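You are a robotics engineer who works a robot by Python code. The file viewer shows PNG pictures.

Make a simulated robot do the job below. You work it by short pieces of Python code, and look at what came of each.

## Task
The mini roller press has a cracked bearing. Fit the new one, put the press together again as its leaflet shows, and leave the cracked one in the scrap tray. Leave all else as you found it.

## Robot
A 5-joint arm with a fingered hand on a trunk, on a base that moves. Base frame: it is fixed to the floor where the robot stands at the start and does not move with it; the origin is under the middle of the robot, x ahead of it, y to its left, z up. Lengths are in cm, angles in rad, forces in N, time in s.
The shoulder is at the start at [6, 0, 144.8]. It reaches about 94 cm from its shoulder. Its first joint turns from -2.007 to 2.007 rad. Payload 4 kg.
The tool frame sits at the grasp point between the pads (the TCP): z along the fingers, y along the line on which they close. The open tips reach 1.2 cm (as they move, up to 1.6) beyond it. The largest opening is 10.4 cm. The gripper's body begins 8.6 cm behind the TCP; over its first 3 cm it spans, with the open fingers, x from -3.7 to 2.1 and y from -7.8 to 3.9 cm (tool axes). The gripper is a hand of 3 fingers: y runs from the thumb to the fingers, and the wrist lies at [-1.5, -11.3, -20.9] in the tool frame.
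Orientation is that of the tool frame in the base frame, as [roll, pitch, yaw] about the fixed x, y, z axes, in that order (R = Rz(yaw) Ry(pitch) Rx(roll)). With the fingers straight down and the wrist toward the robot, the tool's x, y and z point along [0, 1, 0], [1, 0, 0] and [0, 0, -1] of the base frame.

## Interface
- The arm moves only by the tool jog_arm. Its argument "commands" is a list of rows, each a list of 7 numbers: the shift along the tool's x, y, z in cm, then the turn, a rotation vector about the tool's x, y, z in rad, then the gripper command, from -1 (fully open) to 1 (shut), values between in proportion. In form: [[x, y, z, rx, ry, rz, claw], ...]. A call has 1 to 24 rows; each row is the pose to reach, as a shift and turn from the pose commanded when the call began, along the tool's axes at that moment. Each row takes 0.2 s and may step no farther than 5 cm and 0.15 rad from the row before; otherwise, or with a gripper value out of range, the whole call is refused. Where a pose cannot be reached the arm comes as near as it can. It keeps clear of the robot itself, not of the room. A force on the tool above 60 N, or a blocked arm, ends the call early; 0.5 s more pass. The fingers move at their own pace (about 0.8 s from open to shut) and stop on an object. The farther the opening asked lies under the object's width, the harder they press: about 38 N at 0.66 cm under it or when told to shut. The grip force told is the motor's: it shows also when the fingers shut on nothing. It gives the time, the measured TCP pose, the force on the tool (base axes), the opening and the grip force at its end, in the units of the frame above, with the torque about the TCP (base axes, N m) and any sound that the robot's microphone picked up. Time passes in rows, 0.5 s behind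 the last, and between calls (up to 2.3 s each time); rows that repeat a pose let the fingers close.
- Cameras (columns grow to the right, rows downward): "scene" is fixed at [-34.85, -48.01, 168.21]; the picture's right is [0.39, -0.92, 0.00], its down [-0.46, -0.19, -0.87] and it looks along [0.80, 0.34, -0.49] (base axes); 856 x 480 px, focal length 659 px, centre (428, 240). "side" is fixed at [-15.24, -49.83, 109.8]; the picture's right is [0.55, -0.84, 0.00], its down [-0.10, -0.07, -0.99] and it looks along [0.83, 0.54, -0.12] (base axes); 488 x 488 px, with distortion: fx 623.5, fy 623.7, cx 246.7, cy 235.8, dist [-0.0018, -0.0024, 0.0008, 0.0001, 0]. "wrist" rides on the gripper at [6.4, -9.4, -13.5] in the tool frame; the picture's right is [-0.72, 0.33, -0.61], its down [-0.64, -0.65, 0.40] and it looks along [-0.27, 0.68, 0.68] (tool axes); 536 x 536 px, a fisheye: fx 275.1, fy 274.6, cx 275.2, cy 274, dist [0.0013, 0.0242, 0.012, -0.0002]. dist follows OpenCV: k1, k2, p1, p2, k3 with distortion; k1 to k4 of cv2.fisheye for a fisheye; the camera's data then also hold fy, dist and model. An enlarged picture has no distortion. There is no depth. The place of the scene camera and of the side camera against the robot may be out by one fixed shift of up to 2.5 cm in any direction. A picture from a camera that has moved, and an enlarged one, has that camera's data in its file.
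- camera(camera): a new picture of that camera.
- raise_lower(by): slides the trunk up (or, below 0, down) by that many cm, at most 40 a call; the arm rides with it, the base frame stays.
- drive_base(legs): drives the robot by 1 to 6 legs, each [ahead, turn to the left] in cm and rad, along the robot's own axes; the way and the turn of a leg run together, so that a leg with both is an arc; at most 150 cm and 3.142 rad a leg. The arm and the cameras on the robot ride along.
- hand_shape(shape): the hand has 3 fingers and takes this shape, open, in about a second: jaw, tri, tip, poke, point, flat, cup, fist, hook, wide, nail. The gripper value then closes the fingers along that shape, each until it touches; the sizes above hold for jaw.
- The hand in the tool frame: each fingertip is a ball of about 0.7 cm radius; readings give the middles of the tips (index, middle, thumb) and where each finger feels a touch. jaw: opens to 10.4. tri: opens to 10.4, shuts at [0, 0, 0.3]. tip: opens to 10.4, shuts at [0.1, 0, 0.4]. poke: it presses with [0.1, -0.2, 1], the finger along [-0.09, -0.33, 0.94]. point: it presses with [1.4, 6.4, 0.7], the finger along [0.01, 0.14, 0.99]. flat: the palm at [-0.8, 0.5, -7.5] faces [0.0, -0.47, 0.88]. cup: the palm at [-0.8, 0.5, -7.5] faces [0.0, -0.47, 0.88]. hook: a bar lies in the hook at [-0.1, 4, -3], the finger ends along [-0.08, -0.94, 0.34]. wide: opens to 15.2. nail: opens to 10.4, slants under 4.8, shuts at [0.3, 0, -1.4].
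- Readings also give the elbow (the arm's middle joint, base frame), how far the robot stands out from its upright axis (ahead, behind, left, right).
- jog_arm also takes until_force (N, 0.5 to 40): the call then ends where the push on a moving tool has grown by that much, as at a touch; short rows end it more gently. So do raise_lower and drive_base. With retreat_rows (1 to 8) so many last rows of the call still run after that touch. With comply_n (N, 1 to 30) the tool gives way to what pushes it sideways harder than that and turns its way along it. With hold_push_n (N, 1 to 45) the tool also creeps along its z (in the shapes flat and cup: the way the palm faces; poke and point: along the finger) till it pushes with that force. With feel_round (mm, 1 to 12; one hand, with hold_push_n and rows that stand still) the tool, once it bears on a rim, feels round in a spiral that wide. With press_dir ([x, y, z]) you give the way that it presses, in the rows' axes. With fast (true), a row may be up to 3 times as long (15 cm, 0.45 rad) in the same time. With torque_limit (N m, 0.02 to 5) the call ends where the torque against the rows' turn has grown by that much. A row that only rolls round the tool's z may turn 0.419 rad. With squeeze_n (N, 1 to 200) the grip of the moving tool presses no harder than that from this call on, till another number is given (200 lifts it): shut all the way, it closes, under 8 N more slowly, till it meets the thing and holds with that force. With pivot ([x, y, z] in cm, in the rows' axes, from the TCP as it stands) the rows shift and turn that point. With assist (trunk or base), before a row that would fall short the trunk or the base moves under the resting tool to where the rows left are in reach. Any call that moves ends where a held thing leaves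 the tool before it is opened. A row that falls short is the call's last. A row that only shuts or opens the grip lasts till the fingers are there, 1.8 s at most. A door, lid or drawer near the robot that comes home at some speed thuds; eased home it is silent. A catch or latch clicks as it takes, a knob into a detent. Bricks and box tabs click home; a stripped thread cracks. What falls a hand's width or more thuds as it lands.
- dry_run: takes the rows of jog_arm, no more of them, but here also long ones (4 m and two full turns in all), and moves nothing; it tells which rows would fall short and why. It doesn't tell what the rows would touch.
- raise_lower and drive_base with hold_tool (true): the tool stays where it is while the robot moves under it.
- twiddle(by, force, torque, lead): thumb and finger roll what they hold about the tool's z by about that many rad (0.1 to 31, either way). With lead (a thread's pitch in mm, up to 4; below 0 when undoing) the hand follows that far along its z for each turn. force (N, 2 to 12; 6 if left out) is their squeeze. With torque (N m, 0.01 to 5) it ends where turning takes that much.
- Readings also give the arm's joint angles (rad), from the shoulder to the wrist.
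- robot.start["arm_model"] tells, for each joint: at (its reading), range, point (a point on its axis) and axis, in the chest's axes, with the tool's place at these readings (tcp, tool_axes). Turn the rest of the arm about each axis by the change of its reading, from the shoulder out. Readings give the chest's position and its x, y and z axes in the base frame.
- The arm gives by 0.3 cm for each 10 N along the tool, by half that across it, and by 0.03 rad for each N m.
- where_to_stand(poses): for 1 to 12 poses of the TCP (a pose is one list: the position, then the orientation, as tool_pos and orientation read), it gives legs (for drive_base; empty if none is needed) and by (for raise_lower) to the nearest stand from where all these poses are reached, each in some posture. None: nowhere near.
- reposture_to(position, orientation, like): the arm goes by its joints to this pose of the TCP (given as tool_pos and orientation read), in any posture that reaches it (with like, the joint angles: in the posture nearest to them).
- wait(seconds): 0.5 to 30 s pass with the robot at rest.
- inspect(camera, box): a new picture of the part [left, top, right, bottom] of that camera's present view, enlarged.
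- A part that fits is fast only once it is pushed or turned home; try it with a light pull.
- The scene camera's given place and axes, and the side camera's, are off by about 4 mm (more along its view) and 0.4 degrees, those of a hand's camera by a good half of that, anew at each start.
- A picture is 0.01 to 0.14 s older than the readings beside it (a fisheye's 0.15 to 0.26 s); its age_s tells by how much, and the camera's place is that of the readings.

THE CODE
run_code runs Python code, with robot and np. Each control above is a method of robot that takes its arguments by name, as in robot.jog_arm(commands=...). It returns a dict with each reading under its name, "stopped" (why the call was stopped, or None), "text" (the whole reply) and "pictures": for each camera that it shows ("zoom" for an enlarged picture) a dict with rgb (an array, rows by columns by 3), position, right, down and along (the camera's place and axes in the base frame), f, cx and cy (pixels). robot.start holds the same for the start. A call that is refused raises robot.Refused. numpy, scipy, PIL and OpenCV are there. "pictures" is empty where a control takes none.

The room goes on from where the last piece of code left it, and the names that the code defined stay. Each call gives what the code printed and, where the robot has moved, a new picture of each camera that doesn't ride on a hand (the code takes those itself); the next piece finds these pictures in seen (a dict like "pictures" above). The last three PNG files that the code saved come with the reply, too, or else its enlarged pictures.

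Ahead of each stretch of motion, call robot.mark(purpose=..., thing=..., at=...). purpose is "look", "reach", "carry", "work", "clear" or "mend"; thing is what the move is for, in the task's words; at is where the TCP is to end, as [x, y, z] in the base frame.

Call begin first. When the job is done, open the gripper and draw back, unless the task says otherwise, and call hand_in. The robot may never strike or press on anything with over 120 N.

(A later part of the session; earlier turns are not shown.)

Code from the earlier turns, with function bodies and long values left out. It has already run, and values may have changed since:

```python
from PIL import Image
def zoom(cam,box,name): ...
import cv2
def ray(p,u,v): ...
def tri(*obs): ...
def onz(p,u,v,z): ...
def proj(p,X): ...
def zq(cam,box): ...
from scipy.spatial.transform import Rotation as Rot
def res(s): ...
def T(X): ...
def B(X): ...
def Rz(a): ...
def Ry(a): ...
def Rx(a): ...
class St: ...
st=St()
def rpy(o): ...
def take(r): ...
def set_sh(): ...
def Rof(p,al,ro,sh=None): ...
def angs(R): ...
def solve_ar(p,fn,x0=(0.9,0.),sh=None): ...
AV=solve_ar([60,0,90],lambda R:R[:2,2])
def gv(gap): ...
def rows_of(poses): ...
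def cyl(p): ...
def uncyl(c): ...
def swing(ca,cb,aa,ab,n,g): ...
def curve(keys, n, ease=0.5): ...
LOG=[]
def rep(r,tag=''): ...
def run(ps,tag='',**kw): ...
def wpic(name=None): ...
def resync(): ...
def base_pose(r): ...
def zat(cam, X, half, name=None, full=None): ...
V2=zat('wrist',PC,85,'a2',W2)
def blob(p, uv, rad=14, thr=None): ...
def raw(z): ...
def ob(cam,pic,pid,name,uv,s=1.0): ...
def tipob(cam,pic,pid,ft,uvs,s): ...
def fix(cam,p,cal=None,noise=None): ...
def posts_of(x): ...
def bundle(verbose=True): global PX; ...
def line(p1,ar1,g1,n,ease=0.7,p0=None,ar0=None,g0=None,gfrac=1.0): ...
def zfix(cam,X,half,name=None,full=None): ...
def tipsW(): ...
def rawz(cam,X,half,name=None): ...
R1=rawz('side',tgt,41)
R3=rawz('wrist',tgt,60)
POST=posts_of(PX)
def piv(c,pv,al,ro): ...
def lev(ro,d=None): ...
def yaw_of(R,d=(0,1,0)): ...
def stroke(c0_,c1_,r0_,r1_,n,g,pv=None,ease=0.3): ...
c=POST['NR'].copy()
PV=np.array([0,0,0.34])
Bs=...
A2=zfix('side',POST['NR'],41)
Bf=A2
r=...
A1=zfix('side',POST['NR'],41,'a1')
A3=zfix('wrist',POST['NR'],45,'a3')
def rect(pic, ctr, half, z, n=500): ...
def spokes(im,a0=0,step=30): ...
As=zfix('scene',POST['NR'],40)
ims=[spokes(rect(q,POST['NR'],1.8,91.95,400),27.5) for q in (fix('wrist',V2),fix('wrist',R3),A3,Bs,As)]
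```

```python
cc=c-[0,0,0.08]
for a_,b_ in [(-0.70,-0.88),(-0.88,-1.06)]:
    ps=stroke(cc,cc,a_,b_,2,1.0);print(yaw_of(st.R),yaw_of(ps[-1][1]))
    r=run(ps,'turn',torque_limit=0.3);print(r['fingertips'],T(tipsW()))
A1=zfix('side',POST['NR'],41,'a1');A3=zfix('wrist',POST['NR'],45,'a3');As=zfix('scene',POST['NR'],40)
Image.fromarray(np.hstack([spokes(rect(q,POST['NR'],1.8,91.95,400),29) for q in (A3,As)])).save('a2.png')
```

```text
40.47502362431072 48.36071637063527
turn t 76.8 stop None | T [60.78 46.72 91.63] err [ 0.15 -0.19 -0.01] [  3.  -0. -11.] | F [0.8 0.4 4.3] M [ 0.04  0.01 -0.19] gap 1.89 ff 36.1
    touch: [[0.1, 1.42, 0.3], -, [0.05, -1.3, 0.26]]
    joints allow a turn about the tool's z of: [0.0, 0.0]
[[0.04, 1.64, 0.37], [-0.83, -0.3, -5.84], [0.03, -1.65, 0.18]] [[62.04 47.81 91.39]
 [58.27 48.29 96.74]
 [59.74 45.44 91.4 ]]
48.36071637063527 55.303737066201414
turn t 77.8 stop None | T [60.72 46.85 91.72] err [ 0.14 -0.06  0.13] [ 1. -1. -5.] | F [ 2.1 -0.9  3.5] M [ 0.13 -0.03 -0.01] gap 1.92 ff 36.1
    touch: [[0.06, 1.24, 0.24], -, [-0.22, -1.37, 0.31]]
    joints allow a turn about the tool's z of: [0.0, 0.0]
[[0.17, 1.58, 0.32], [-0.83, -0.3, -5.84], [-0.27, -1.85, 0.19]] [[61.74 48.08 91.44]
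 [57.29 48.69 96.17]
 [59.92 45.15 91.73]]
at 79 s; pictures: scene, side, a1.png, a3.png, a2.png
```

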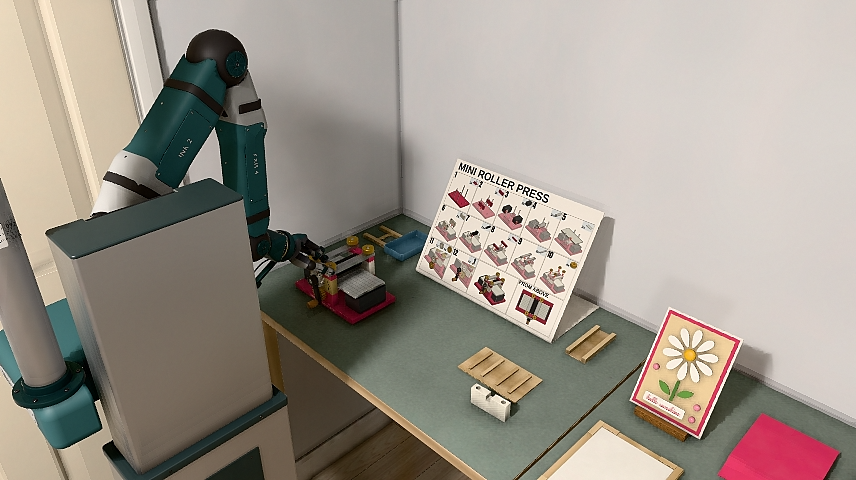

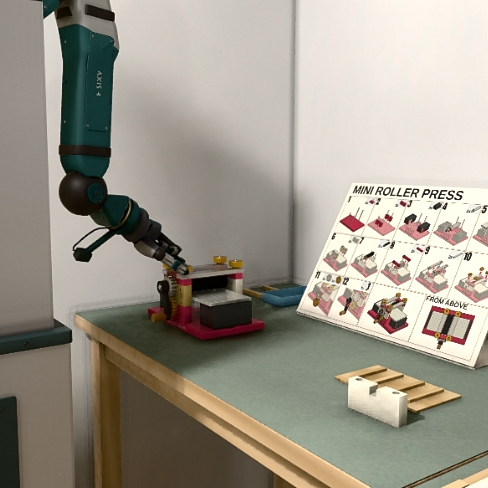

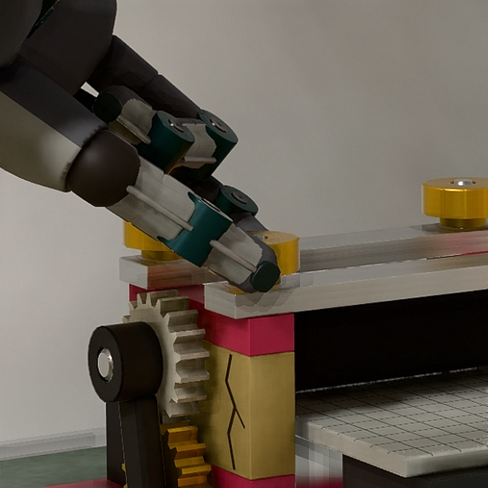

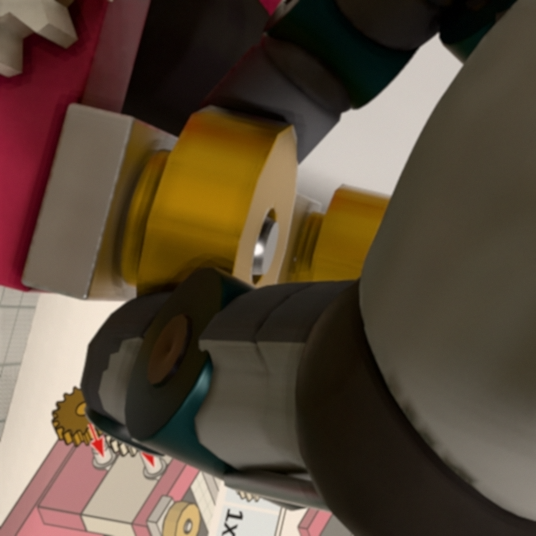

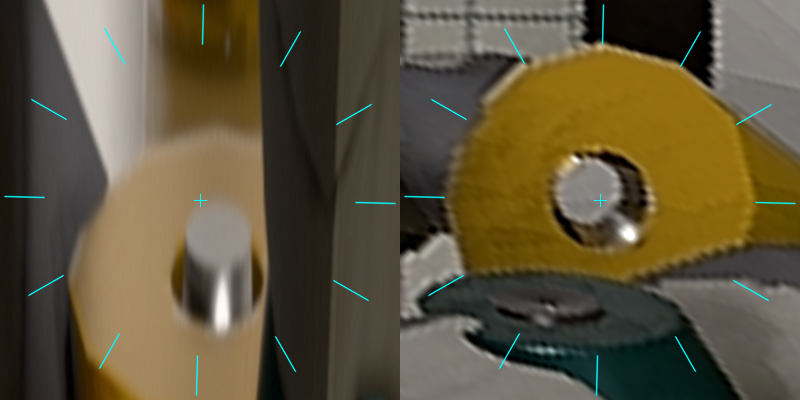

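```python
def nrows(ps,R0=None):
    R0=st.R if R0 is None else R0;Rs=[R0]+[p[1] for p in ps]
    return max(Rot.from_matrix(a.T@b).magnitude() for a,b in zip(Rs[:-1],Rs[1:]))
def ustroke(c0_,c1_,r0_,r1_,g,step=0.14,ease=0.0,pv=None):
    # rows evenly spaced in turn angle
    pv=PV if pv is None else pv
    ro=np.linspace(r0_,r1_,41);Rs=[piv(np.array(c0_),pv,lev(x),x)[1] for x in ro]
    L=np.r_[0,np.cumsum([Rot.from_matrix(a.T@b).magnitude() for a,b in zip(Rs[:-1],Rs[1:])])];n=int(np.ceil(L[-1]/step));out=[]
    for t in np.linspace(0,1,n+1)[1:]:
        x=np.interp(t*L[-1],L,ro);s=(x-r0_)/(r1_-r0_)
        p,R=piv(np.array(c0_)+(np.array(c1_)-c0_)*s,pv,lev(x),x);out.append((p,R,g))
    return out
c=POST['NR'].copy();c[2]=91.52
ps=[(st.p,st.R,gv(3.8))]+ustroke(cc,c,-1.06,0.85,gv(3.8));print(len(ps),nrows(ps),yaw_of(ps[-1][1]))
print(robot.dry_run(commands=rows_of(ps))['text'])
r=run(ps,'back');print(r['fingertips'],T(tipsW()))
Bf=zfix('side',POST['NR'],41,'a1')
r=run([(st.p,st.R,1.0)],'grip',squeeze_n=14);print(r['fingertips'],T(tipsW()))
for a_,b_ in [(0.85,0.3),(0.3,-0.25),(-0.25,-0.85)]:
    r=run(ustroke(c,c,a_,b_,1.0),'turn',torque_limit=0.4);print(yaw_of(st.R),r['fingertips'],T(tipsW()))
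    if r['stopped']: break
A1=zfix('side',POST['NR'],41);A3=zfix('wrist',POST['NR'],45,'a3');As=zfix('scene',POST['NR'],40)
Image.fromarray(np.hstack([Bf['rgb'][180:340,150:350],A1['rgb'][180:340,150:350]])).resize((1200,480),Image.LANCZOS).save('a2.png')
```

```text
17 0.13245562309505768 -33.93774732225872
every row is in reach
fingertips at the last pose, as now bent (base frame): [[74.7, 19.6, 91.6], [70.0, 18.8, 96.1], [72.7, 22.3, 91.5]]
back t 86.1 stop None | T [60.86 46.63 91.65] err [ 0.19  0.01 -0.14] [ 3.  4. -3.] | F [0.3 0.9 0.2] M [-0.03 -0.01  0.  ] gap 4.12 ff 0.1
    joints allow a turn about the tool's z of: [0.0, 0.0]
[[0.07, 2.59, 0.4], [-0.8, -0.39, -4.67], [0.08, -2.64, 0.3]] [[63.18 45.41 91.47]
 [58.52 44.1  94.93]
 [58.82 48.3  91.35]]
grip t 87.8 stop None | T [60.84 46.61 91.71] err [ 0.16 -0.01 -0.08] [ 2.  5. -1.] | F [-0.1  1.4  0.4] M [-0.01  0.01 -0.01] gap 2.58 ff 14.2
    mean force: [-0.31, 0.35, 0.07]
    touch: [[0.04, 1.31, 0.39], -, [0.05, -1.31, 0.16]]
    joints allow a turn about the tool's z of: [0.0, 0.0]
[[-0.01, 1.63, 0.33], [-0.8, -0.31, -5.09], [0.02, -1.75, 0.23]] [[62.3  45.85 91.5 ]
 [58.42 43.84 95.33]
 [59.48 47.71 91.47]]
turn t 89.4 stop None | T [60.87 46.61 91.71] err [ 0.1  -0.1  -0.14] [ 1.  3. -7.] | F [0.1 0.7 0. ] M [ 0.03  0.03 -0.02] gap 2.45 ff 13.8
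    touch: [[0.0, 1.27, 0.23], -, [-0.02, -1.37, 0.28]]
    joints allow a turn about the tool's z of: [0.0, 0.0]
-9.081544669580666 [[0.01, 1.74, 0.35], [-0.83, -0.18, -5.89], [0.21, -1.78, 0.19]] [[62.61 46.4  91.46]
 [60.09 44.75 97.31]
 [59.16 47.14 91.48]]
turn t 91.0 stop None | T [60.72 46.84 91.74] err [-0.04  0.02 -0.12] [-1. -1. -3.] | F [-1.8  0.  -0.2] M [0.04 0.01 0.  ] gap 2.41 ff 14.0
    touch: [[0.01, 1.29, 0.39], -, [-0.15, -1.37, 0.27]]
    joints allow a turn about the tool's z of: [0.0, 0.0]
18.582713765300547 [[0.0, 1.63, 0.23], [-0.83, -0.18, -5.89], [-0.01, -1.77, 0.29]] [[62.29 47.33 91.6 ]
 [60.2  46.82 97.67]
 [59.08 46.23 91.36]]
turn t 92.6 stop None | T [60.75 46.92 91.78] err [ 0.1   0.01 -0.01] [-4.  2. -1.] | F [-1.5 -0.1  0.5] M [ 0.01  0.04 -0.02] gap 2.34 ff 13.7
    touch: [[0.06, 1.29, 0.24], -, [-0.16, -1.27, 0.36]]
    joints allow a turn about the tool's z of: [0.0, 0.0]
47.10161070873281 [[0.0, 1.63, 0.23], [-0.83, -0.18, -5.89], [-0.14, -1.83, 0.39]] [[61.96 48.02 91.66]
 [58.41 48.56 97.  ]
 [59.76 45.35 91.48]]
at 93 s; pictures: scene, side, a1.png, a3.png, a2.png
```

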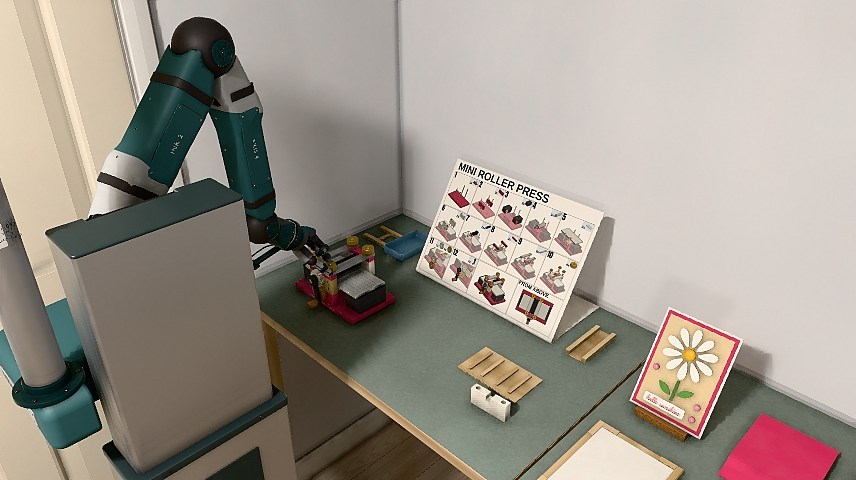

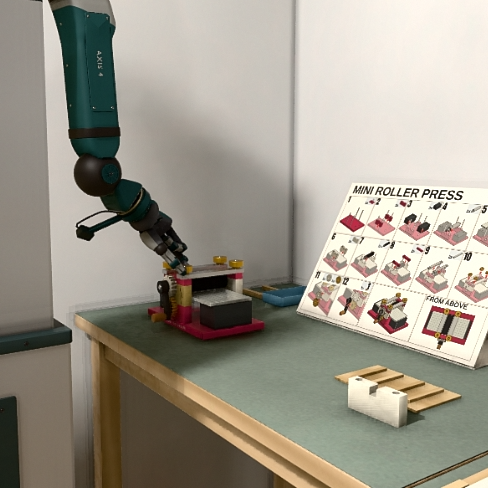

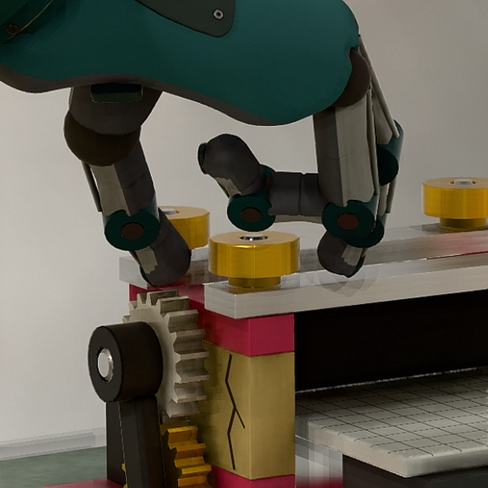

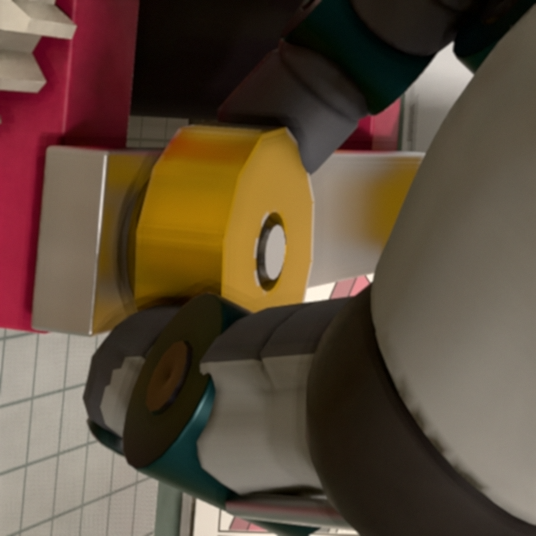

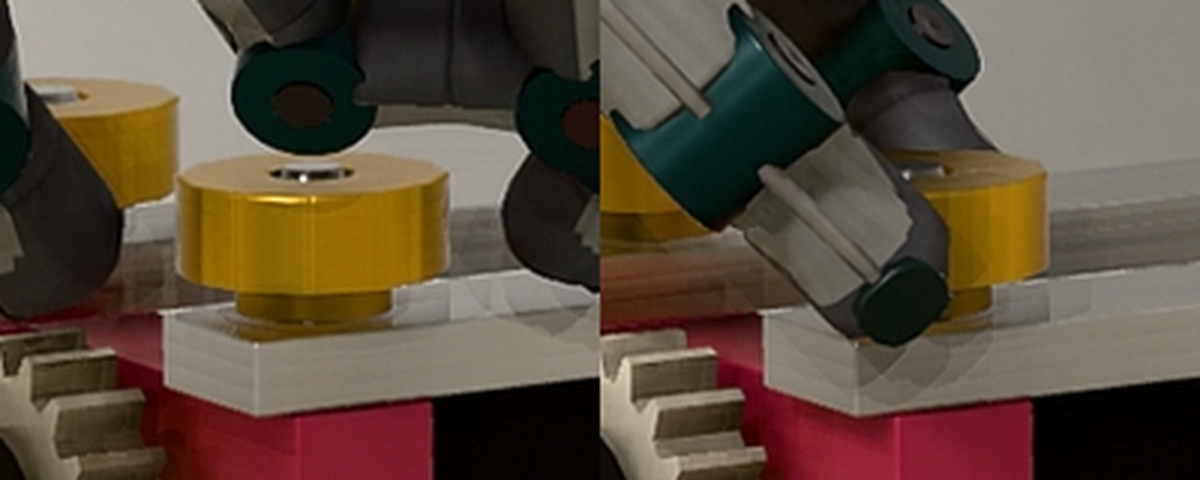

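```python
def idx_t(gap): return np.array([0.03,0.7+0.49*gap,0.38])
def seg(k0,k1,n,ease=0.5,gfrac=1.0):
    # key = (world point, tool point, pitch, roll, gap); gap<0 means shut
    out=[]
    for t in np.linspace(0,1,n+1)[1:]:
        s=(1-ease)*t+ease*(3*t*t-2*t**3)
        v=[np.array(a,float)+(np.array(b,float)-np.array(a,float))*s for a,b in zip(k0,k1)]
        p,R=piv(v[0],v[1],float(v[2]),float(v[3]))
        gp=k0[4]+(k1[4]-k0[4])*min(1,s/gfrac)
        out.append((p,R,gv(gp) if k1[4]>0 else 1.0))
    return out
def key_now(pv,gap):
    _,al,ro=angs(st.R);return (st.p+st.R@pv,np.array(pv,float),al,ro,gap)
AO=AV[0]+0.25;GO=9.0
def orb_pt(post,ang,rad,z,off=(0,0)):
    # ang is measured from the arm's outward direction, anticlockwise from above
    d=post[:2]-st.sh[:2];a0_=np.arctan2(d[1],d[0])
    q=post.copy();q[:2]+=Rz(a0_)[:2,:2]@(np.array(off)+rad*np.array([np.cos(ang),np.sin(ang)]));q[2]=z;return q
def orb_pose(post,ang,rad,z,off=(0,0)):
    p,R=piv(orb_pt(post,ang,rad,z,off),idx_t(GO),AO,0.0);return (p,R,gv(GO))
robot.mark(purpose='work',thing='thumb nut',at=POST['NR'].tolist())
k0=key_now(idx_t(3.8),3.8)
k1=(orb_pt(POST['NR'],0.3,2.7,91.7),idx_t(GO),AO,0.0,GO)
ps=[(st.p,st.R,gv(3.8))]+seg(k0,k1,10,ease=0.3);print(nrows(ps))
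d=robot.dry_run(commands=rows_of(ps))['text'];print(d)
if 'every row' in d:
    r=run(ps,'toorbit');print(r['fingertips'],T(tipsW()))
    A1=zfix('side',POST['NR'],41,'a1');A3=zfix('wrist',POST['NR'],60,'a3');As=zfix('scene',POST['NR'],40,'a2')
```

```text
0.11834231107397888
every row is in reach
fingertips at the last pose, as now bent (base frame): [[73.4, 21.9, 92.6], [72.9, 21.2, 99.1], [70.1, 22.7, 93.5]]
toorbit t 96.9 stop None | T [58.66 47.18 93.28] err [ 0.23 -0.12 -0.05] [-2. -2. -4.] | F [ 1.1 -0.8 -0.4] M [-0.01  0.03  0.  ] gap 8.96 ff 0.0
    joints allow a turn about the tool's z of: [0.0, 0.0]
[[0.02, 5.22, 0.39], [-0.88, -0.36, -4.72], [0.0, -5.28, 0.33]] [[63.59 47.79 91.62]
 [59.57 46.41 97.95]
 [53.5  46.57 94.25]]
at 97 s; pictures: scene, side, a1.png, a3.png, a2.png
```

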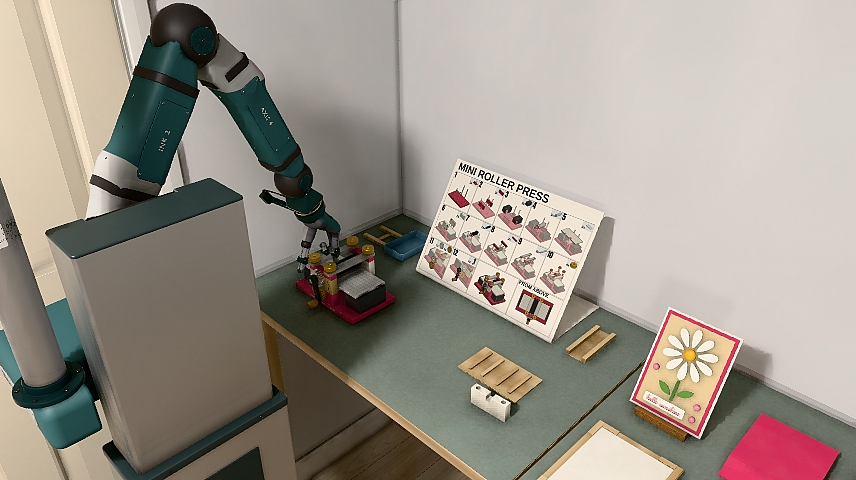

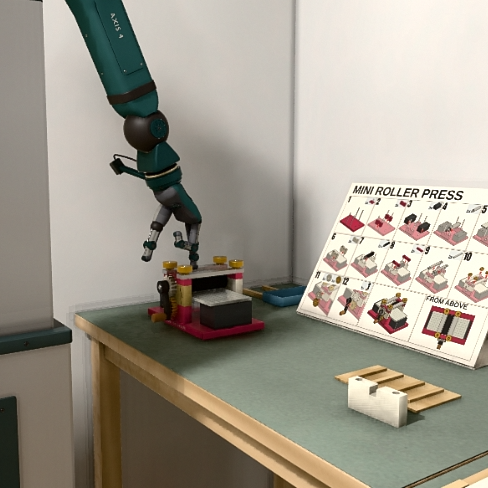

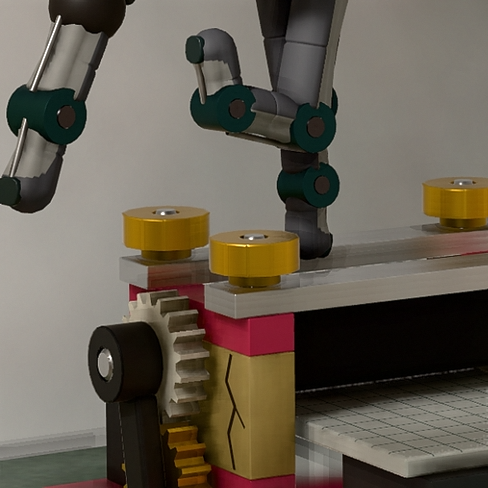

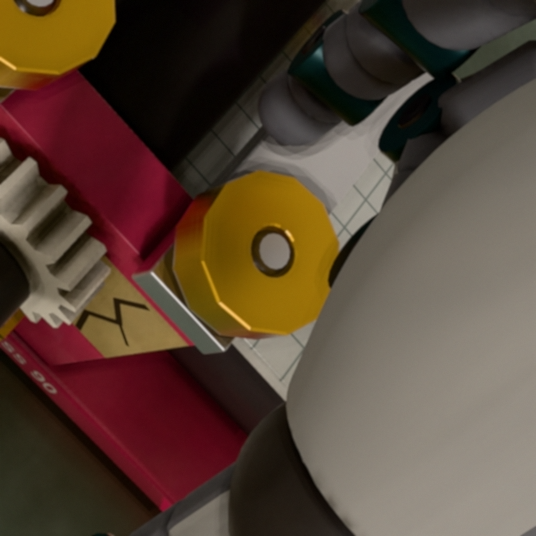

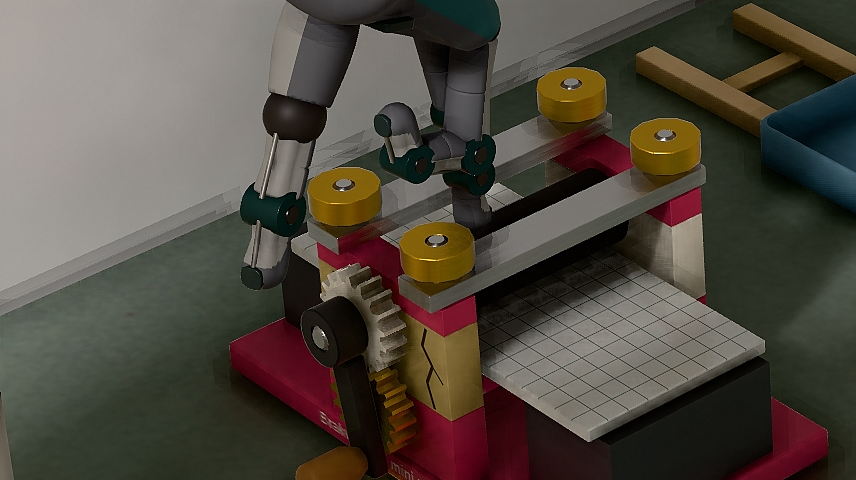

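```python
def idx_t(gap): return np.array([0.03,0.72+0.497*gap,0.38])
def blend(r,k=0.5):
    F=np.array(r.get('mean force',r['contact_force']),float);Fl=st.mR.T@F
    give=st.mR@(Fl*[0.02,0.02,0.035]) if np.linalg.norm(F)>2.0 else 0
    w=k if np.linalg.norm(F)<2.5 else k*0.3
    st.p=st.p+w*(st.mp-give-st.p)
    if np.linalg.norm(r['wrist_torque'])<0.12:
        st.R=Rot.from_rotvec(w*Rot.from_matrix(st.mR@st.R.T).as_rotvec()).as_matrix()@st.R
def rep(r,tag=''):
    e=st.mp-st.p; er=Rot.from_matrix(st.mR@st.R.T).as_rotvec()
    print(tag,'t',r['clock'],'| T',T(st.mp).round(2),'err',T(e).round(2),(T(er)*1000).round(0),'| F',T(r.get('mean force',r['contact_force'])).round(1),'M',T(r['wrist_torque']).round(2),'gap',r['finger_gap'],'ff',r['finger_force'],'touch',r.get('touch'))
    for l in r['text'].split('\n'):
        if not any(l.startswith(k) for k in ['clock','tool_pos','orientation','contact_force','wrist_torque','finger_gap','finger_force','shape','fingertips','joint angles','elbow','trunk travel','robot x','stands out','chest','joints allow','mean force','touch']): print('   ',l)
def run(ps,tag='',**kw):
    r=robot.jog_arm(commands=rows_of(ps),**kw);take(r)
    if r['stopped'] or any(k in kw for k in ('hold_push_n','comply_n')):
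        st.p=st.mp.copy();st.R=st.mR.copy();rep(r,tag)
    else:
        st.p=np.array(ps[-1][0],float);st.R=ps[-1][1].copy();rep(r,tag);blend(r)
    st.g=ps[-1][2];LOG.append((tag,st.p.copy(),st.R.copy(),st.mp.copy(),st.mR.copy(),r['joint angles']));return r
st.p=st.p+B([0.18,-0.09,-0.05])
post=POST['NR'];OFF=(-0.15,0);RAD=1.88
for q in range(1,6):
    a0_=0.3 if q==1 else (q-1)*np.pi/2
    A=np.linspace(a0_,q*np.pi/2,5)[1:]
    ps=[orb_pose(post,a,RAD+(0.35 if (q==1 and i==0) else 0),91.62,OFF) for i,a in enumerate(A)]
    r=run(ps+[ps[-1]]*2,'orb%d'%q,until_force=12);print('   index rel',T(tipsW()[0]-post).round(2),r['fingertips'][0])
    if r['stopped']: break
A1=zfix('side',POST['NR'],41,'a1');A3=zfix('wrist',POST['NR'],60,'a3')
```

```text
orb1 t 98.7 | T [55.43 48.1  93.3 ] err [-0.08  0.23  0.03] [  4.  -3. -10.] | F [-0.1  0.3 -0.2] M [-0.01 -0.03  0.01] gap 8.97 ff 0.0 touch None
   index rel [-0.45  2.02 -0.36] [0.02, 5.22, 0.39]
orb2 t 100.5 | T [53.72 45.86 93.31] err [-0.16 -0.11  0.04] [-1.  0.  4.] | F [ 0.1 -0.   0.1] M [-0.02 -0.01  0.  ] gap 8.97 ff 0.0 touch None
   index rel [-2.15 -0.37 -0.37] [0.02, 5.22, 0.39]
orb3 t 102.5 | T [55.98 44.38 93.33] err [-0.   -0.18  0.06] [ 1.  6. -5.] | F [-0.7 -1.9  0.3] M [-0.02 -0.01 -0.1 ] gap 9.32 ff 0.0 touch [[0.56, 5.22, -0.01], None, None]
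   index rel [ 0.12 -2.1  -0.38] [0.02, 5.22, 0.39]
orb4 t 104.5 | T [57.6  46.44 93.19] err [-0.   -0.03 -0.08] [-2.  0.  2.] | F [ 2.1 -0.7 -0.4] M [-0.02 -0.02 -0.07] gap 8.96 ff 0.0 touch [[-0.18, 4.82, 0.54], None, None]
   index rel [ 1.86  0.24 -0.56] [0.04, 5.36, 0.42]
orb5 t 106.3 | T [55.67 48.   93.27] err [ 0.15  0.13 -0.  ] [-3. -3.  2.] | F [-0.2  0.   0.1] M [ 0.02 -0.05 -0.02] gap 9.06 ff 0.0 touch None
   index rel [-0.23  1.93 -0.31] [-0.02, 5.19, 0.31]
at 107 s; pictures: scene, side, a1.png, a3.png
```

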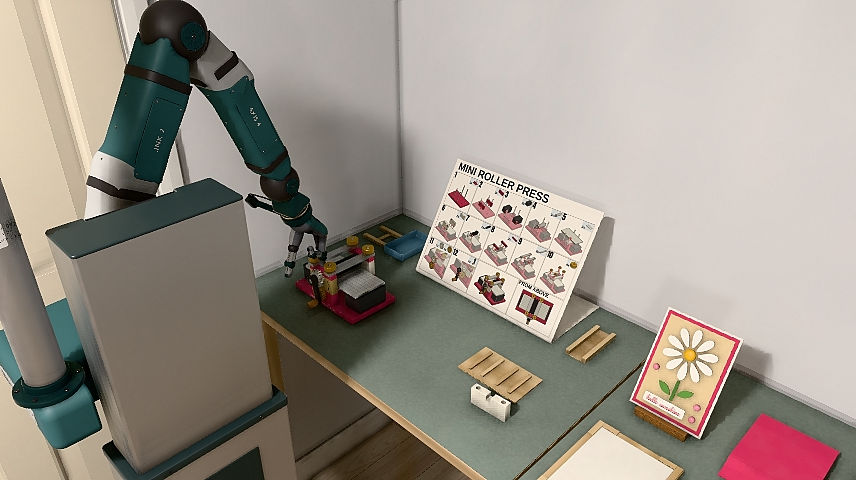

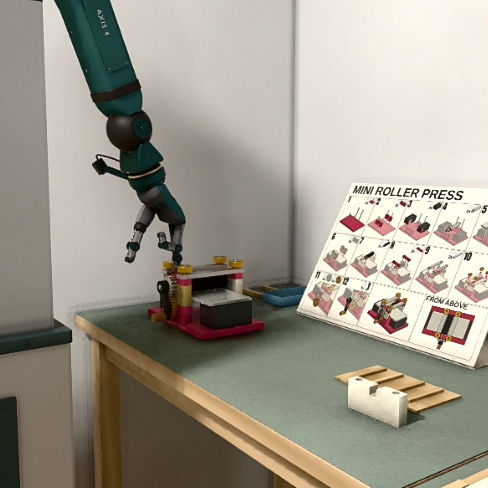

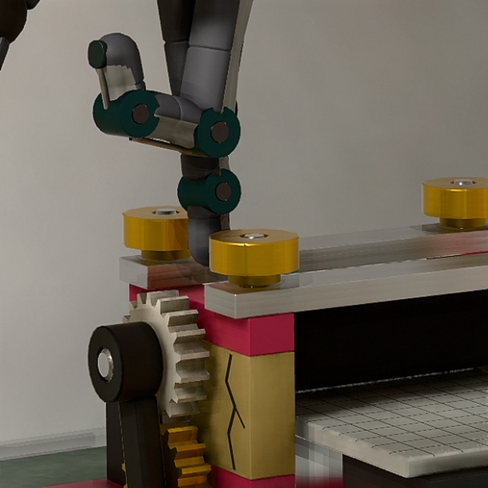

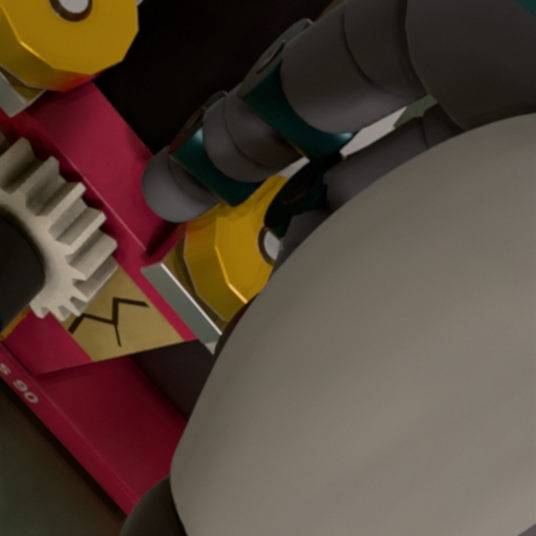

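```python
def nut_top(name,pic=None,dx=(-12,12)):
    # height of the nut's far top rim from the side camera (relative measure)
    pic=zfix('side',POST[name],41) if pic is None else pic
    u0,v0=proj(pic,POST[name])[0];im=pic['rgb'].astype(float)
    y=(im[...,0]+im[...,1])/2-im[...,2]
    s=np.linalg.norm(POST[name]-pic['position'])/pic['f']
    out=[]
    for a,b in [(-40,-30),(30,40)]:
        pr=y[:,int(u0+a):int(u0+b)].mean(1);lo=int(v0-90);hi=int(v0+50);pr=pr[lo:hi]
        g=np.gradient(cv2.GaussianBlur(pr[:,None],(1,5),1)[:,0])
        j=int(np.argmin(g));w=np.clip(-g[j-3:j+4],0,None);jb=j-3+(w*np.arange(7)).sum()/w.sum()
        out.append(round(float(POST[name][2]-(jb+lo-v0)*s),3))
    return out   # apparent z of the head's lower edge, left and right part
print('start',nut_top('NR',fix('side',R1)),'now',nut_top('NR',A1))
def orbits(post,a0_,turns,z0,z1,rad,off,per=12):
    n=int(round(abs(turns)*per));A=a0_+np.sign(turns)*2*np.pi*np.arange(1,n+1)/per
    return [orb_pose(post,a,rad,z0+(z1-z0)*(i+1)/n,off) for i,a in enumerate(A)],A[-1]
OFF=(-0.12,-0.1);RAD=1.72
ps,ang=orbits(post,np.pi/2,2,91.62,91.85,RAD,OFF)
r=run(ps,'orb');print('   index rel',T(tipsW()[0]-post).round(2),r['fingertips'][0])
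A1=zfix('side',POST['NR'],41,'a1');print(nut_top('NR',A1))
```

```text
start [90.79, 90.812] now [90.86, 90.875]
orb t 114.6 | T [55.58 47.63 93.61] err [ 0.01 -0.02  0.11] [-2. -5.  4.] | F [0.6 1.7 0.4] M [ 0.04 -0.    0.06] gap 8.73 ff 0.1 touch [[-0.39, 5.32, 0.31], None, None]
   index rel [-0.13  1.8  -0.05] [0.22, 5.42, 0.34]
[90.947, 90.967]
at 115 s; pictures: scene, side, a1.png
```

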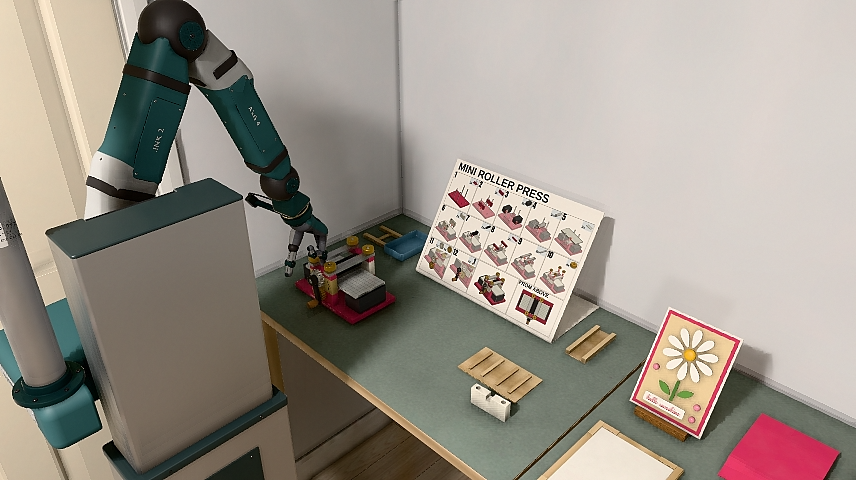

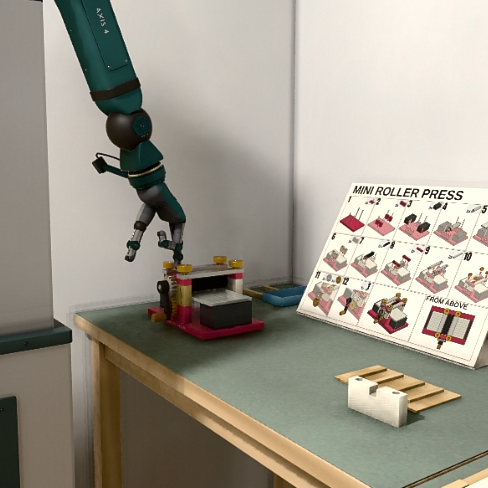

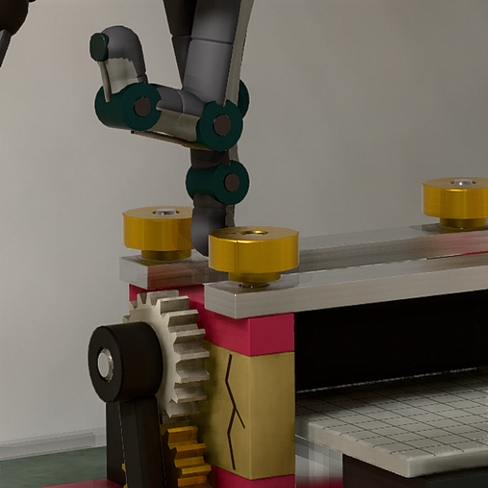

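```python
OFF=(-0.1,-0.05);RAD=1.35
ps,ang=orbits(post,np.pi/2,2,91.66,91.85,RAD,OFF)
r=run(ps,'orb');print('   index rel',T(tipsW()[0]-post).round(2),r['fingertips'][0])
A1=zfix('side',POST['NR'],41,'a1');print(nut_top('NR',A1))
```

```text
orb t 122.4 | T [55.69 47.65 93.56] err [0.06 0.28 0.06] [ 0. -1.  5.] | F [ 1.9  3.8 -0.1] M [ 0.02 -0.03  0.17] gap 8.99 ff 0.0 touch [[-0.32, 5.09, 0.38], None, None]
   index rel [-0.33  1.57 -0.13] [0.04, 5.09, 0.44]
[91.131, 91.138]
at 123 s; pictures: scene, side, a1.png
```

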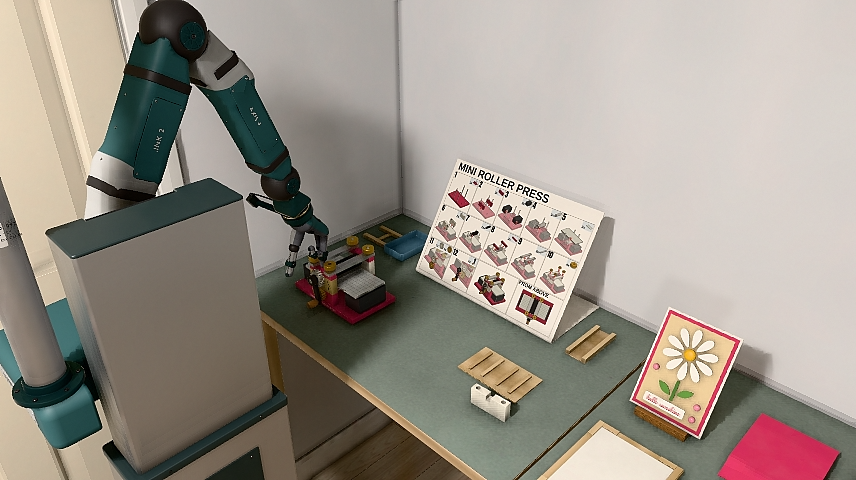

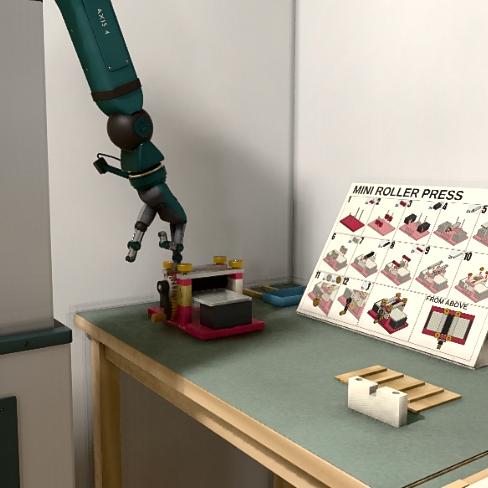

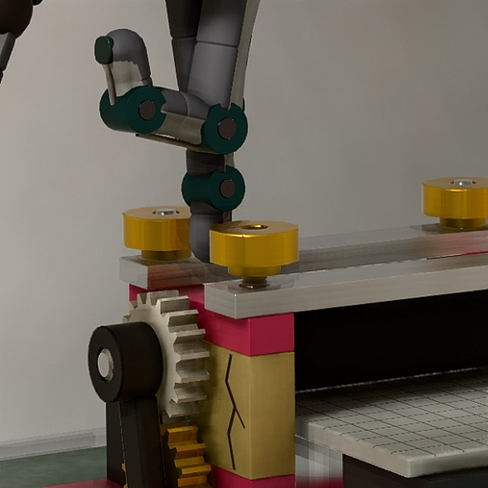

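```python
OFF=(-0.1,-0.05);RAD=1.1
ps,ang=orbits(post,np.pi/2,2,91.83,92.08,RAD,OFF)
r=run(ps,'orb');print('   index rel',T(tipsW()[0]-post).round(2),r['fingertips'][0])
A1=zfix('side',POST['NR'],41,'a1');print(nut_top('NR',A1))
```

```text
orb t 130.2 | T [55.61 47.55 93.64] err [-0.05  0.4  -0.09] [ 1. -4.  3.] | F [0.  3.8 0.5] M [ 0.09 -0.03  0.2 ] gap 8.79 ff 0.0 touch [[-0.34, 4.95, 0.34], None, None]
   index rel [-1.03  1.52  0.08] [0.2, 4.47, 0.48]
[91.249, 91.255]
at 130 s; pictures: scene, side, a1.png
```

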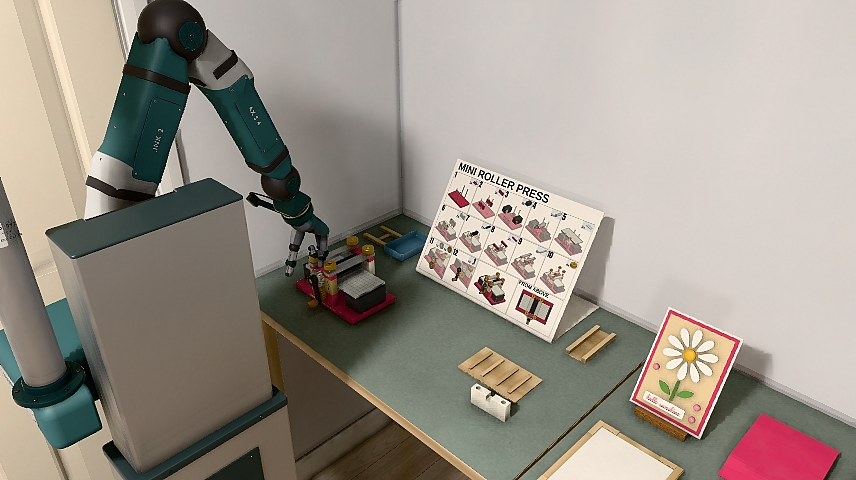

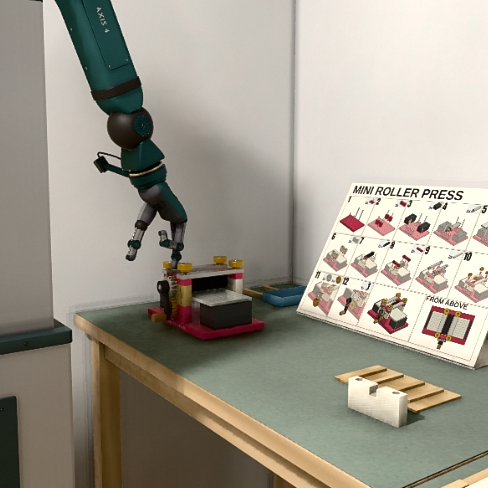

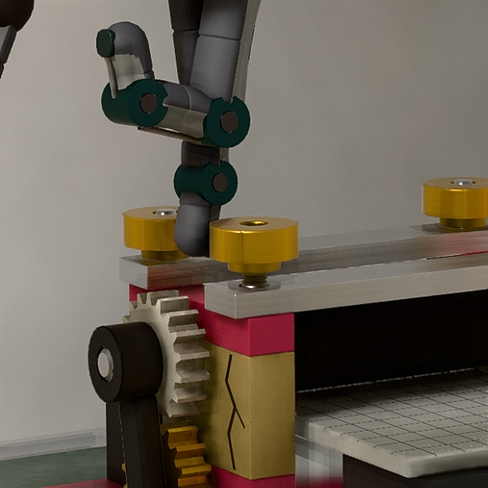

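```python
r=robot.wait(seconds=0.5);take(r);rep(r,'wait');print('   index rel',T(tipsW()[0]-post).round(2),r['fingertips'])
A1=zfix('side',POST['NR'],41);print(nut_top('NR',A1))
Image.fromarray(A1['rgb'][170:330,150:350]).resize((1000,800),Image.BICUBIC).save('a1.png')
A3=zfix('wrist',POST['NR'],60,'a3');As=zfix('scene',POST['NR'],40,'a2')
```

```text
wait t 133.3 | T [55.85 47.68 93.85] err [0.2  0.48 0.13] [ 1. -7.  5.] | F [3.  4.6 1.4] M [ 0.09 -0.16  0.32] gap 9.71 ff 0.0 touch [[-0.42, 5.75, 0.08], None, None]
   index rel [0.64 1.65 0.26] [[0.01, 5.85, 0.18], [-0.88, -0.36, -4.72], [0.0, -5.28, 0.33]]
[91.228, 91.248]
at 134 s; pictures: scene, side, a1.png, a3.png, a2.png
```

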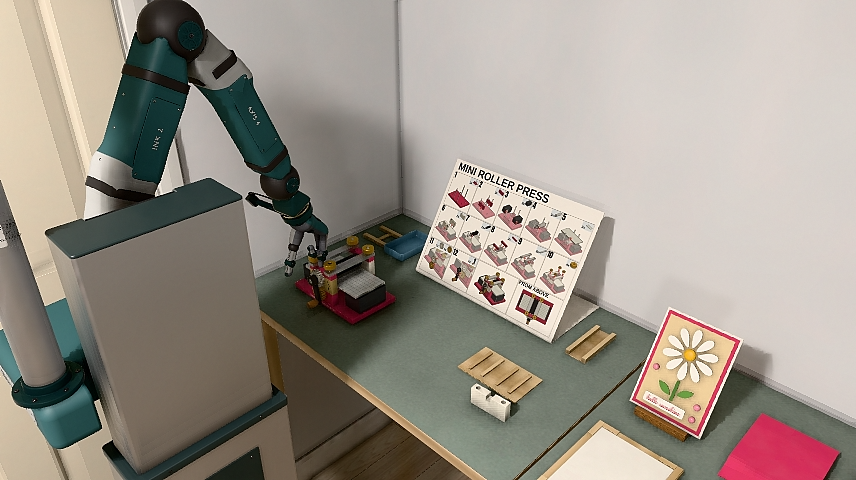

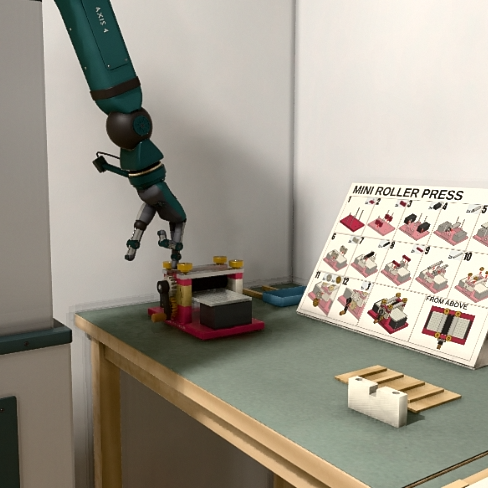

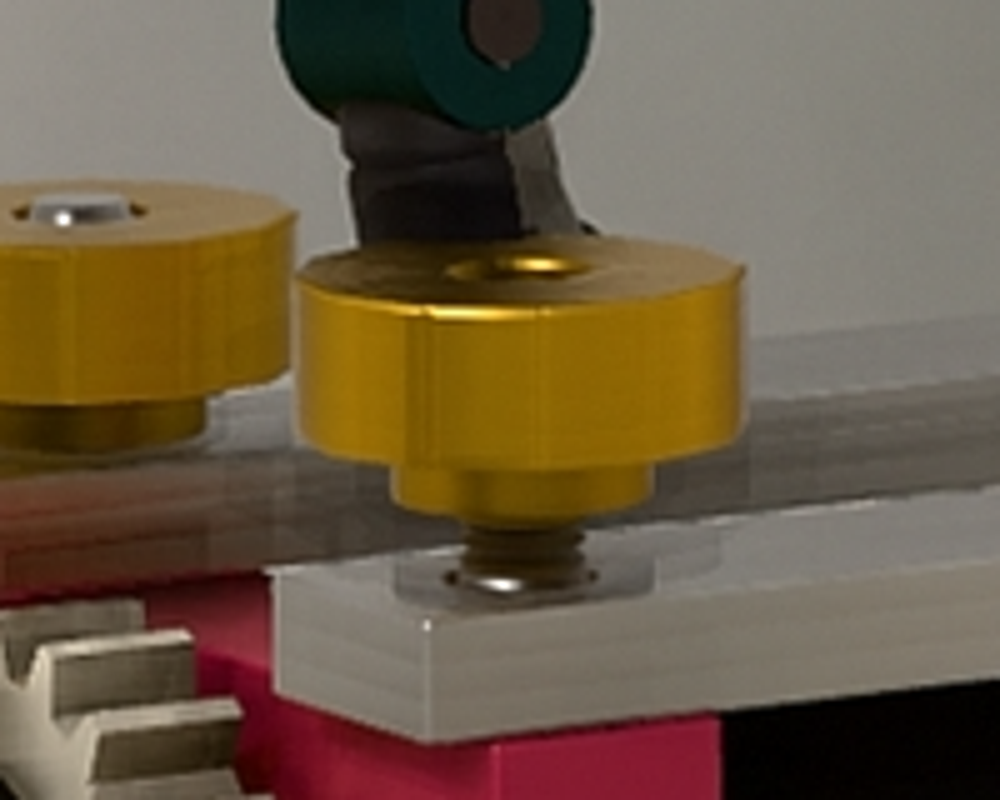

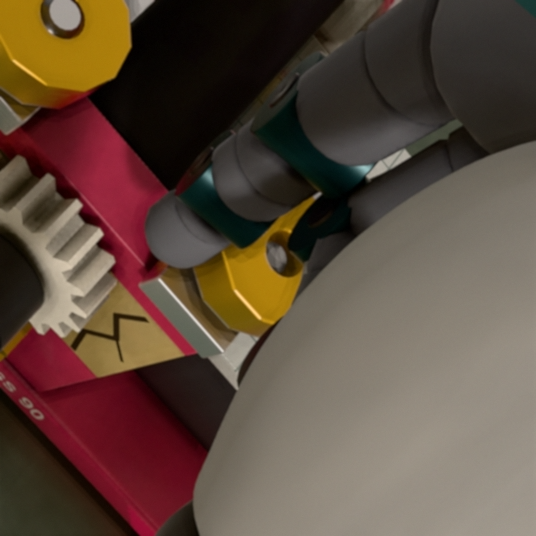

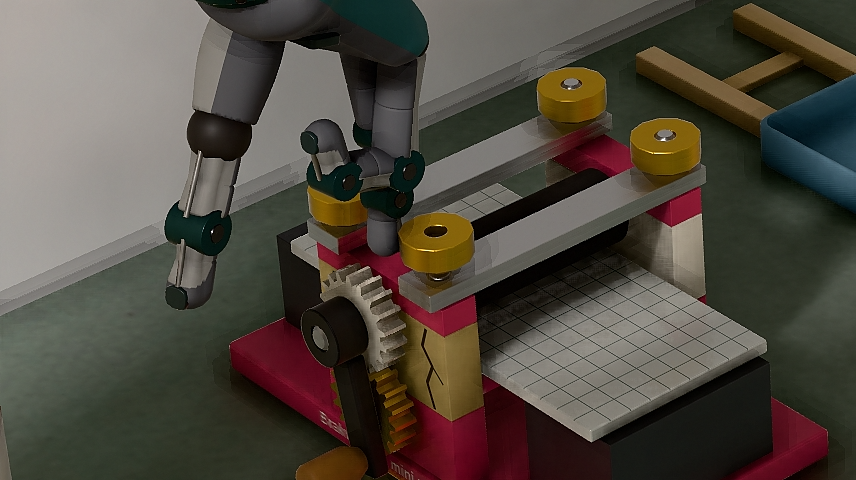

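```python
def orb_pose(post,ang,rad,z,off=(0,0)):
    ry,rx=(rad,rad) if np.isscalar(rad) else rad
    d=post[:2]-st.sh[:2];a0_=np.arctan2(d[1],d[0])
    q=post.copy();q[:2]+=Rz(a0_)[:2,:2]@(np.array(off)+np.array([ry*np.cos(ang),rx*np.sin(ang)]));q[2]=z
    p,R=piv(q,idx_t(GO),AO,0.0);return (p,R,gv(GO))
OFF=(-0.1,-0.03);RAD=(1.25,1.5)
ps,ang=orbits(post,np.pi/2,23/12,91.85,92.05,RAD,OFF)
ps.append(orb_pose(post,ang+np.pi/6,(1.8,2.0),92.05,OFF));ang+=np.pi/6
r=run(ps,'orb');print('   index rel',T(tipsW()[0]-post).round(2),r['fingertips'][0])
A1=zfix('side',POST['NR'],41,'a1');print(nut_top('NR',A1))
```

```text
orb t 142.1 | T [55.54 47.9  93.67] err [-0.01 -0.06 -0.03] [-1. -4.  1.] | F [ 0.1 -0.5  0.7] M [ 0.02 -0.    0.  ] gap 8.84 ff 0.0 touch None
   index rel [-0.79  1.82  0.05] [0.03, 4.78, 0.46]
[91.29, 91.295]
at 142 s; pictures: scene, side, a1.png
```

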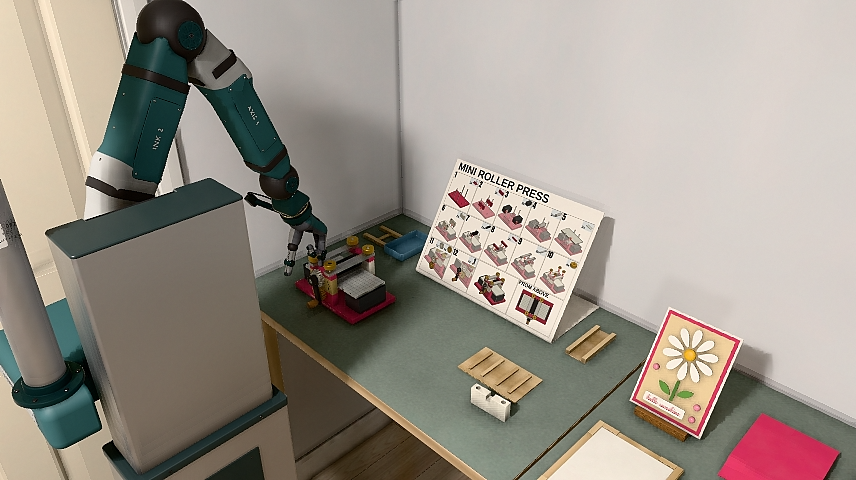

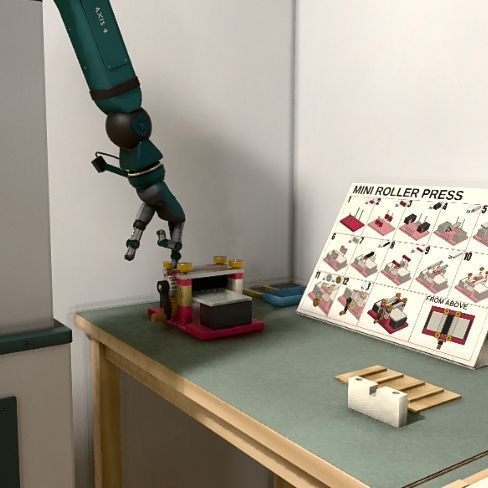

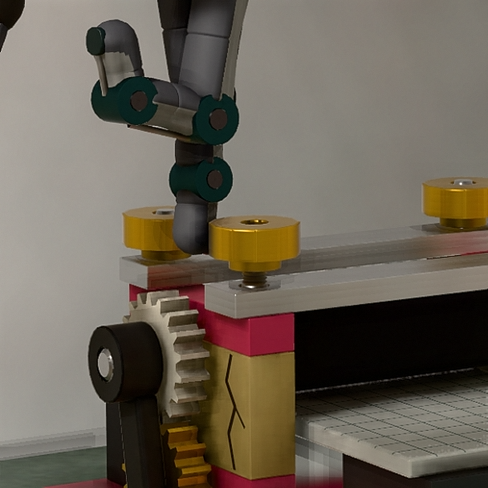

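```python
def to_pinch(post,zc,ang,ro=0.0,gap=3.6,n=7):
    # from the circling pose (index at angle ang) to a pinch round the nut
    ang=(ang+np.pi)%(2*np.pi)-np.pi
    pe,Re=piv(np.r_[post[:2],zc],PV,lev(ro),ro);ie=pe+Re@idx_t(gap)
    d=post[:2]-st.sh[:2];a0_=np.arctan2(d[1],d[0]);de=ie[:2]-post[:2];ae=np.arctan2(de[1],de[0])-a0_;re_=np.hypot(*de)
    i0=st.p+st.R@idx_t(GO);out=[]
    for k,t in enumerate(np.linspace(0,1,n+1)[1:]):
        s=0.5*t+0.5*(3*t*t-2*t**3);sa=min(1,s*1.5);g=GO+(gap-GO)*s
        q=orb_pt(post,ang+(ae-ang)*sa,re_+0.45*np.sin(np.pi*t)**0.5 if t<1 else re_,i0[2]+(ie[2]-i0[2])*s)
        p,R=piv(q,idx_t(g),AO+(lev(ro)-AO)*s,ro*s);gl=GO+(gap-GO)*max(0,s-0.12)/0.88
        out.append((p,R,gv(gl)))
    return out
robot.mark(purpose='reach',thing='thumb nut',at=(post+[0,0,0.3]).tolist())
r=run(to_pinch(post,91.95,ang),'topinch');print(r['fingertips'],T(tipsW()))
r=run([(st.p,st.R,1.0)],'grip',squeeze_n=12);print(r['fingertips'],T(tipsW()))
AN=np.array(angs(st.R)[1:])
robot.mark(purpose='work',thing='thumb nut',at=(st.p+[0,0,0.4]).tolist())
r=run(line(st.p+[0,0,0.4],AN,1.0,3,ease=0),'pull',until_force=4);print(r['fingertips'],T(tipsW()))
A1=zfix('side',POST['NR'],41,'a1');print(nut_top('NR',A1))
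```

```text
topinch t 144.0 | T [60.74 46.69 92.26] err [-0.04 -0.08 -0.03] [-2.  6. -4.] | F [ 0.3 -0.5 -0.1] M [-0.    0.01  0.  ] gap 3.73 ff 0.0 touch None
[[0.02, 2.51, 0.38], [-0.88, -0.36, -4.72], [-0.03, -2.66, 0.35]] [[63.25 46.96 92.  ]
 [60.25 45.76 96.96]
 [58.12 46.4  91.78]]
grip t 145.5 | T [60.61 46.74 92.27] err [-0.15  0.01 -0.  ] [-1.  3. -2.] | F [0.9 0.3 0. ] M [-0.   -0.05  0.  ] gap 2.28 ff 10.6 touch [[-0.14, 1.45, 0.43], None, [0.12, -1.3, 0.35]]
[[-0.01, 1.81, 0.4], [-0.91, -0.31, -5.24], [0.13, -1.83, 0.24]] [[62.43 46.91 91.96]
 [60.15 45.79 97.49]
 [58.79 46.69 91.94]]
pull t 146.7 | T [60.7  46.83 92.64] err [ 0.01  0.09 -0.03] [ 2.  2. -5.] | F [ 0.6  0.1 -0.2] M [ 0.    0.02 -0.01] gap 2.29 ff 5.5 touch [[-0.07, 1.29, 0.42], None, [0.06, -1.31, 0.27]]
[[-0.01, 1.81, 0.4], [-0.81, -0.28, -5.78], [0.13, -1.83, 0.24]] [[62.51 47.   92.33]
 [60.22 45.96 98.4 ]
 [58.88 46.78 92.31]]
[92.603, 91.713]
at 147 s; pictures: scene, side, a1.png
```

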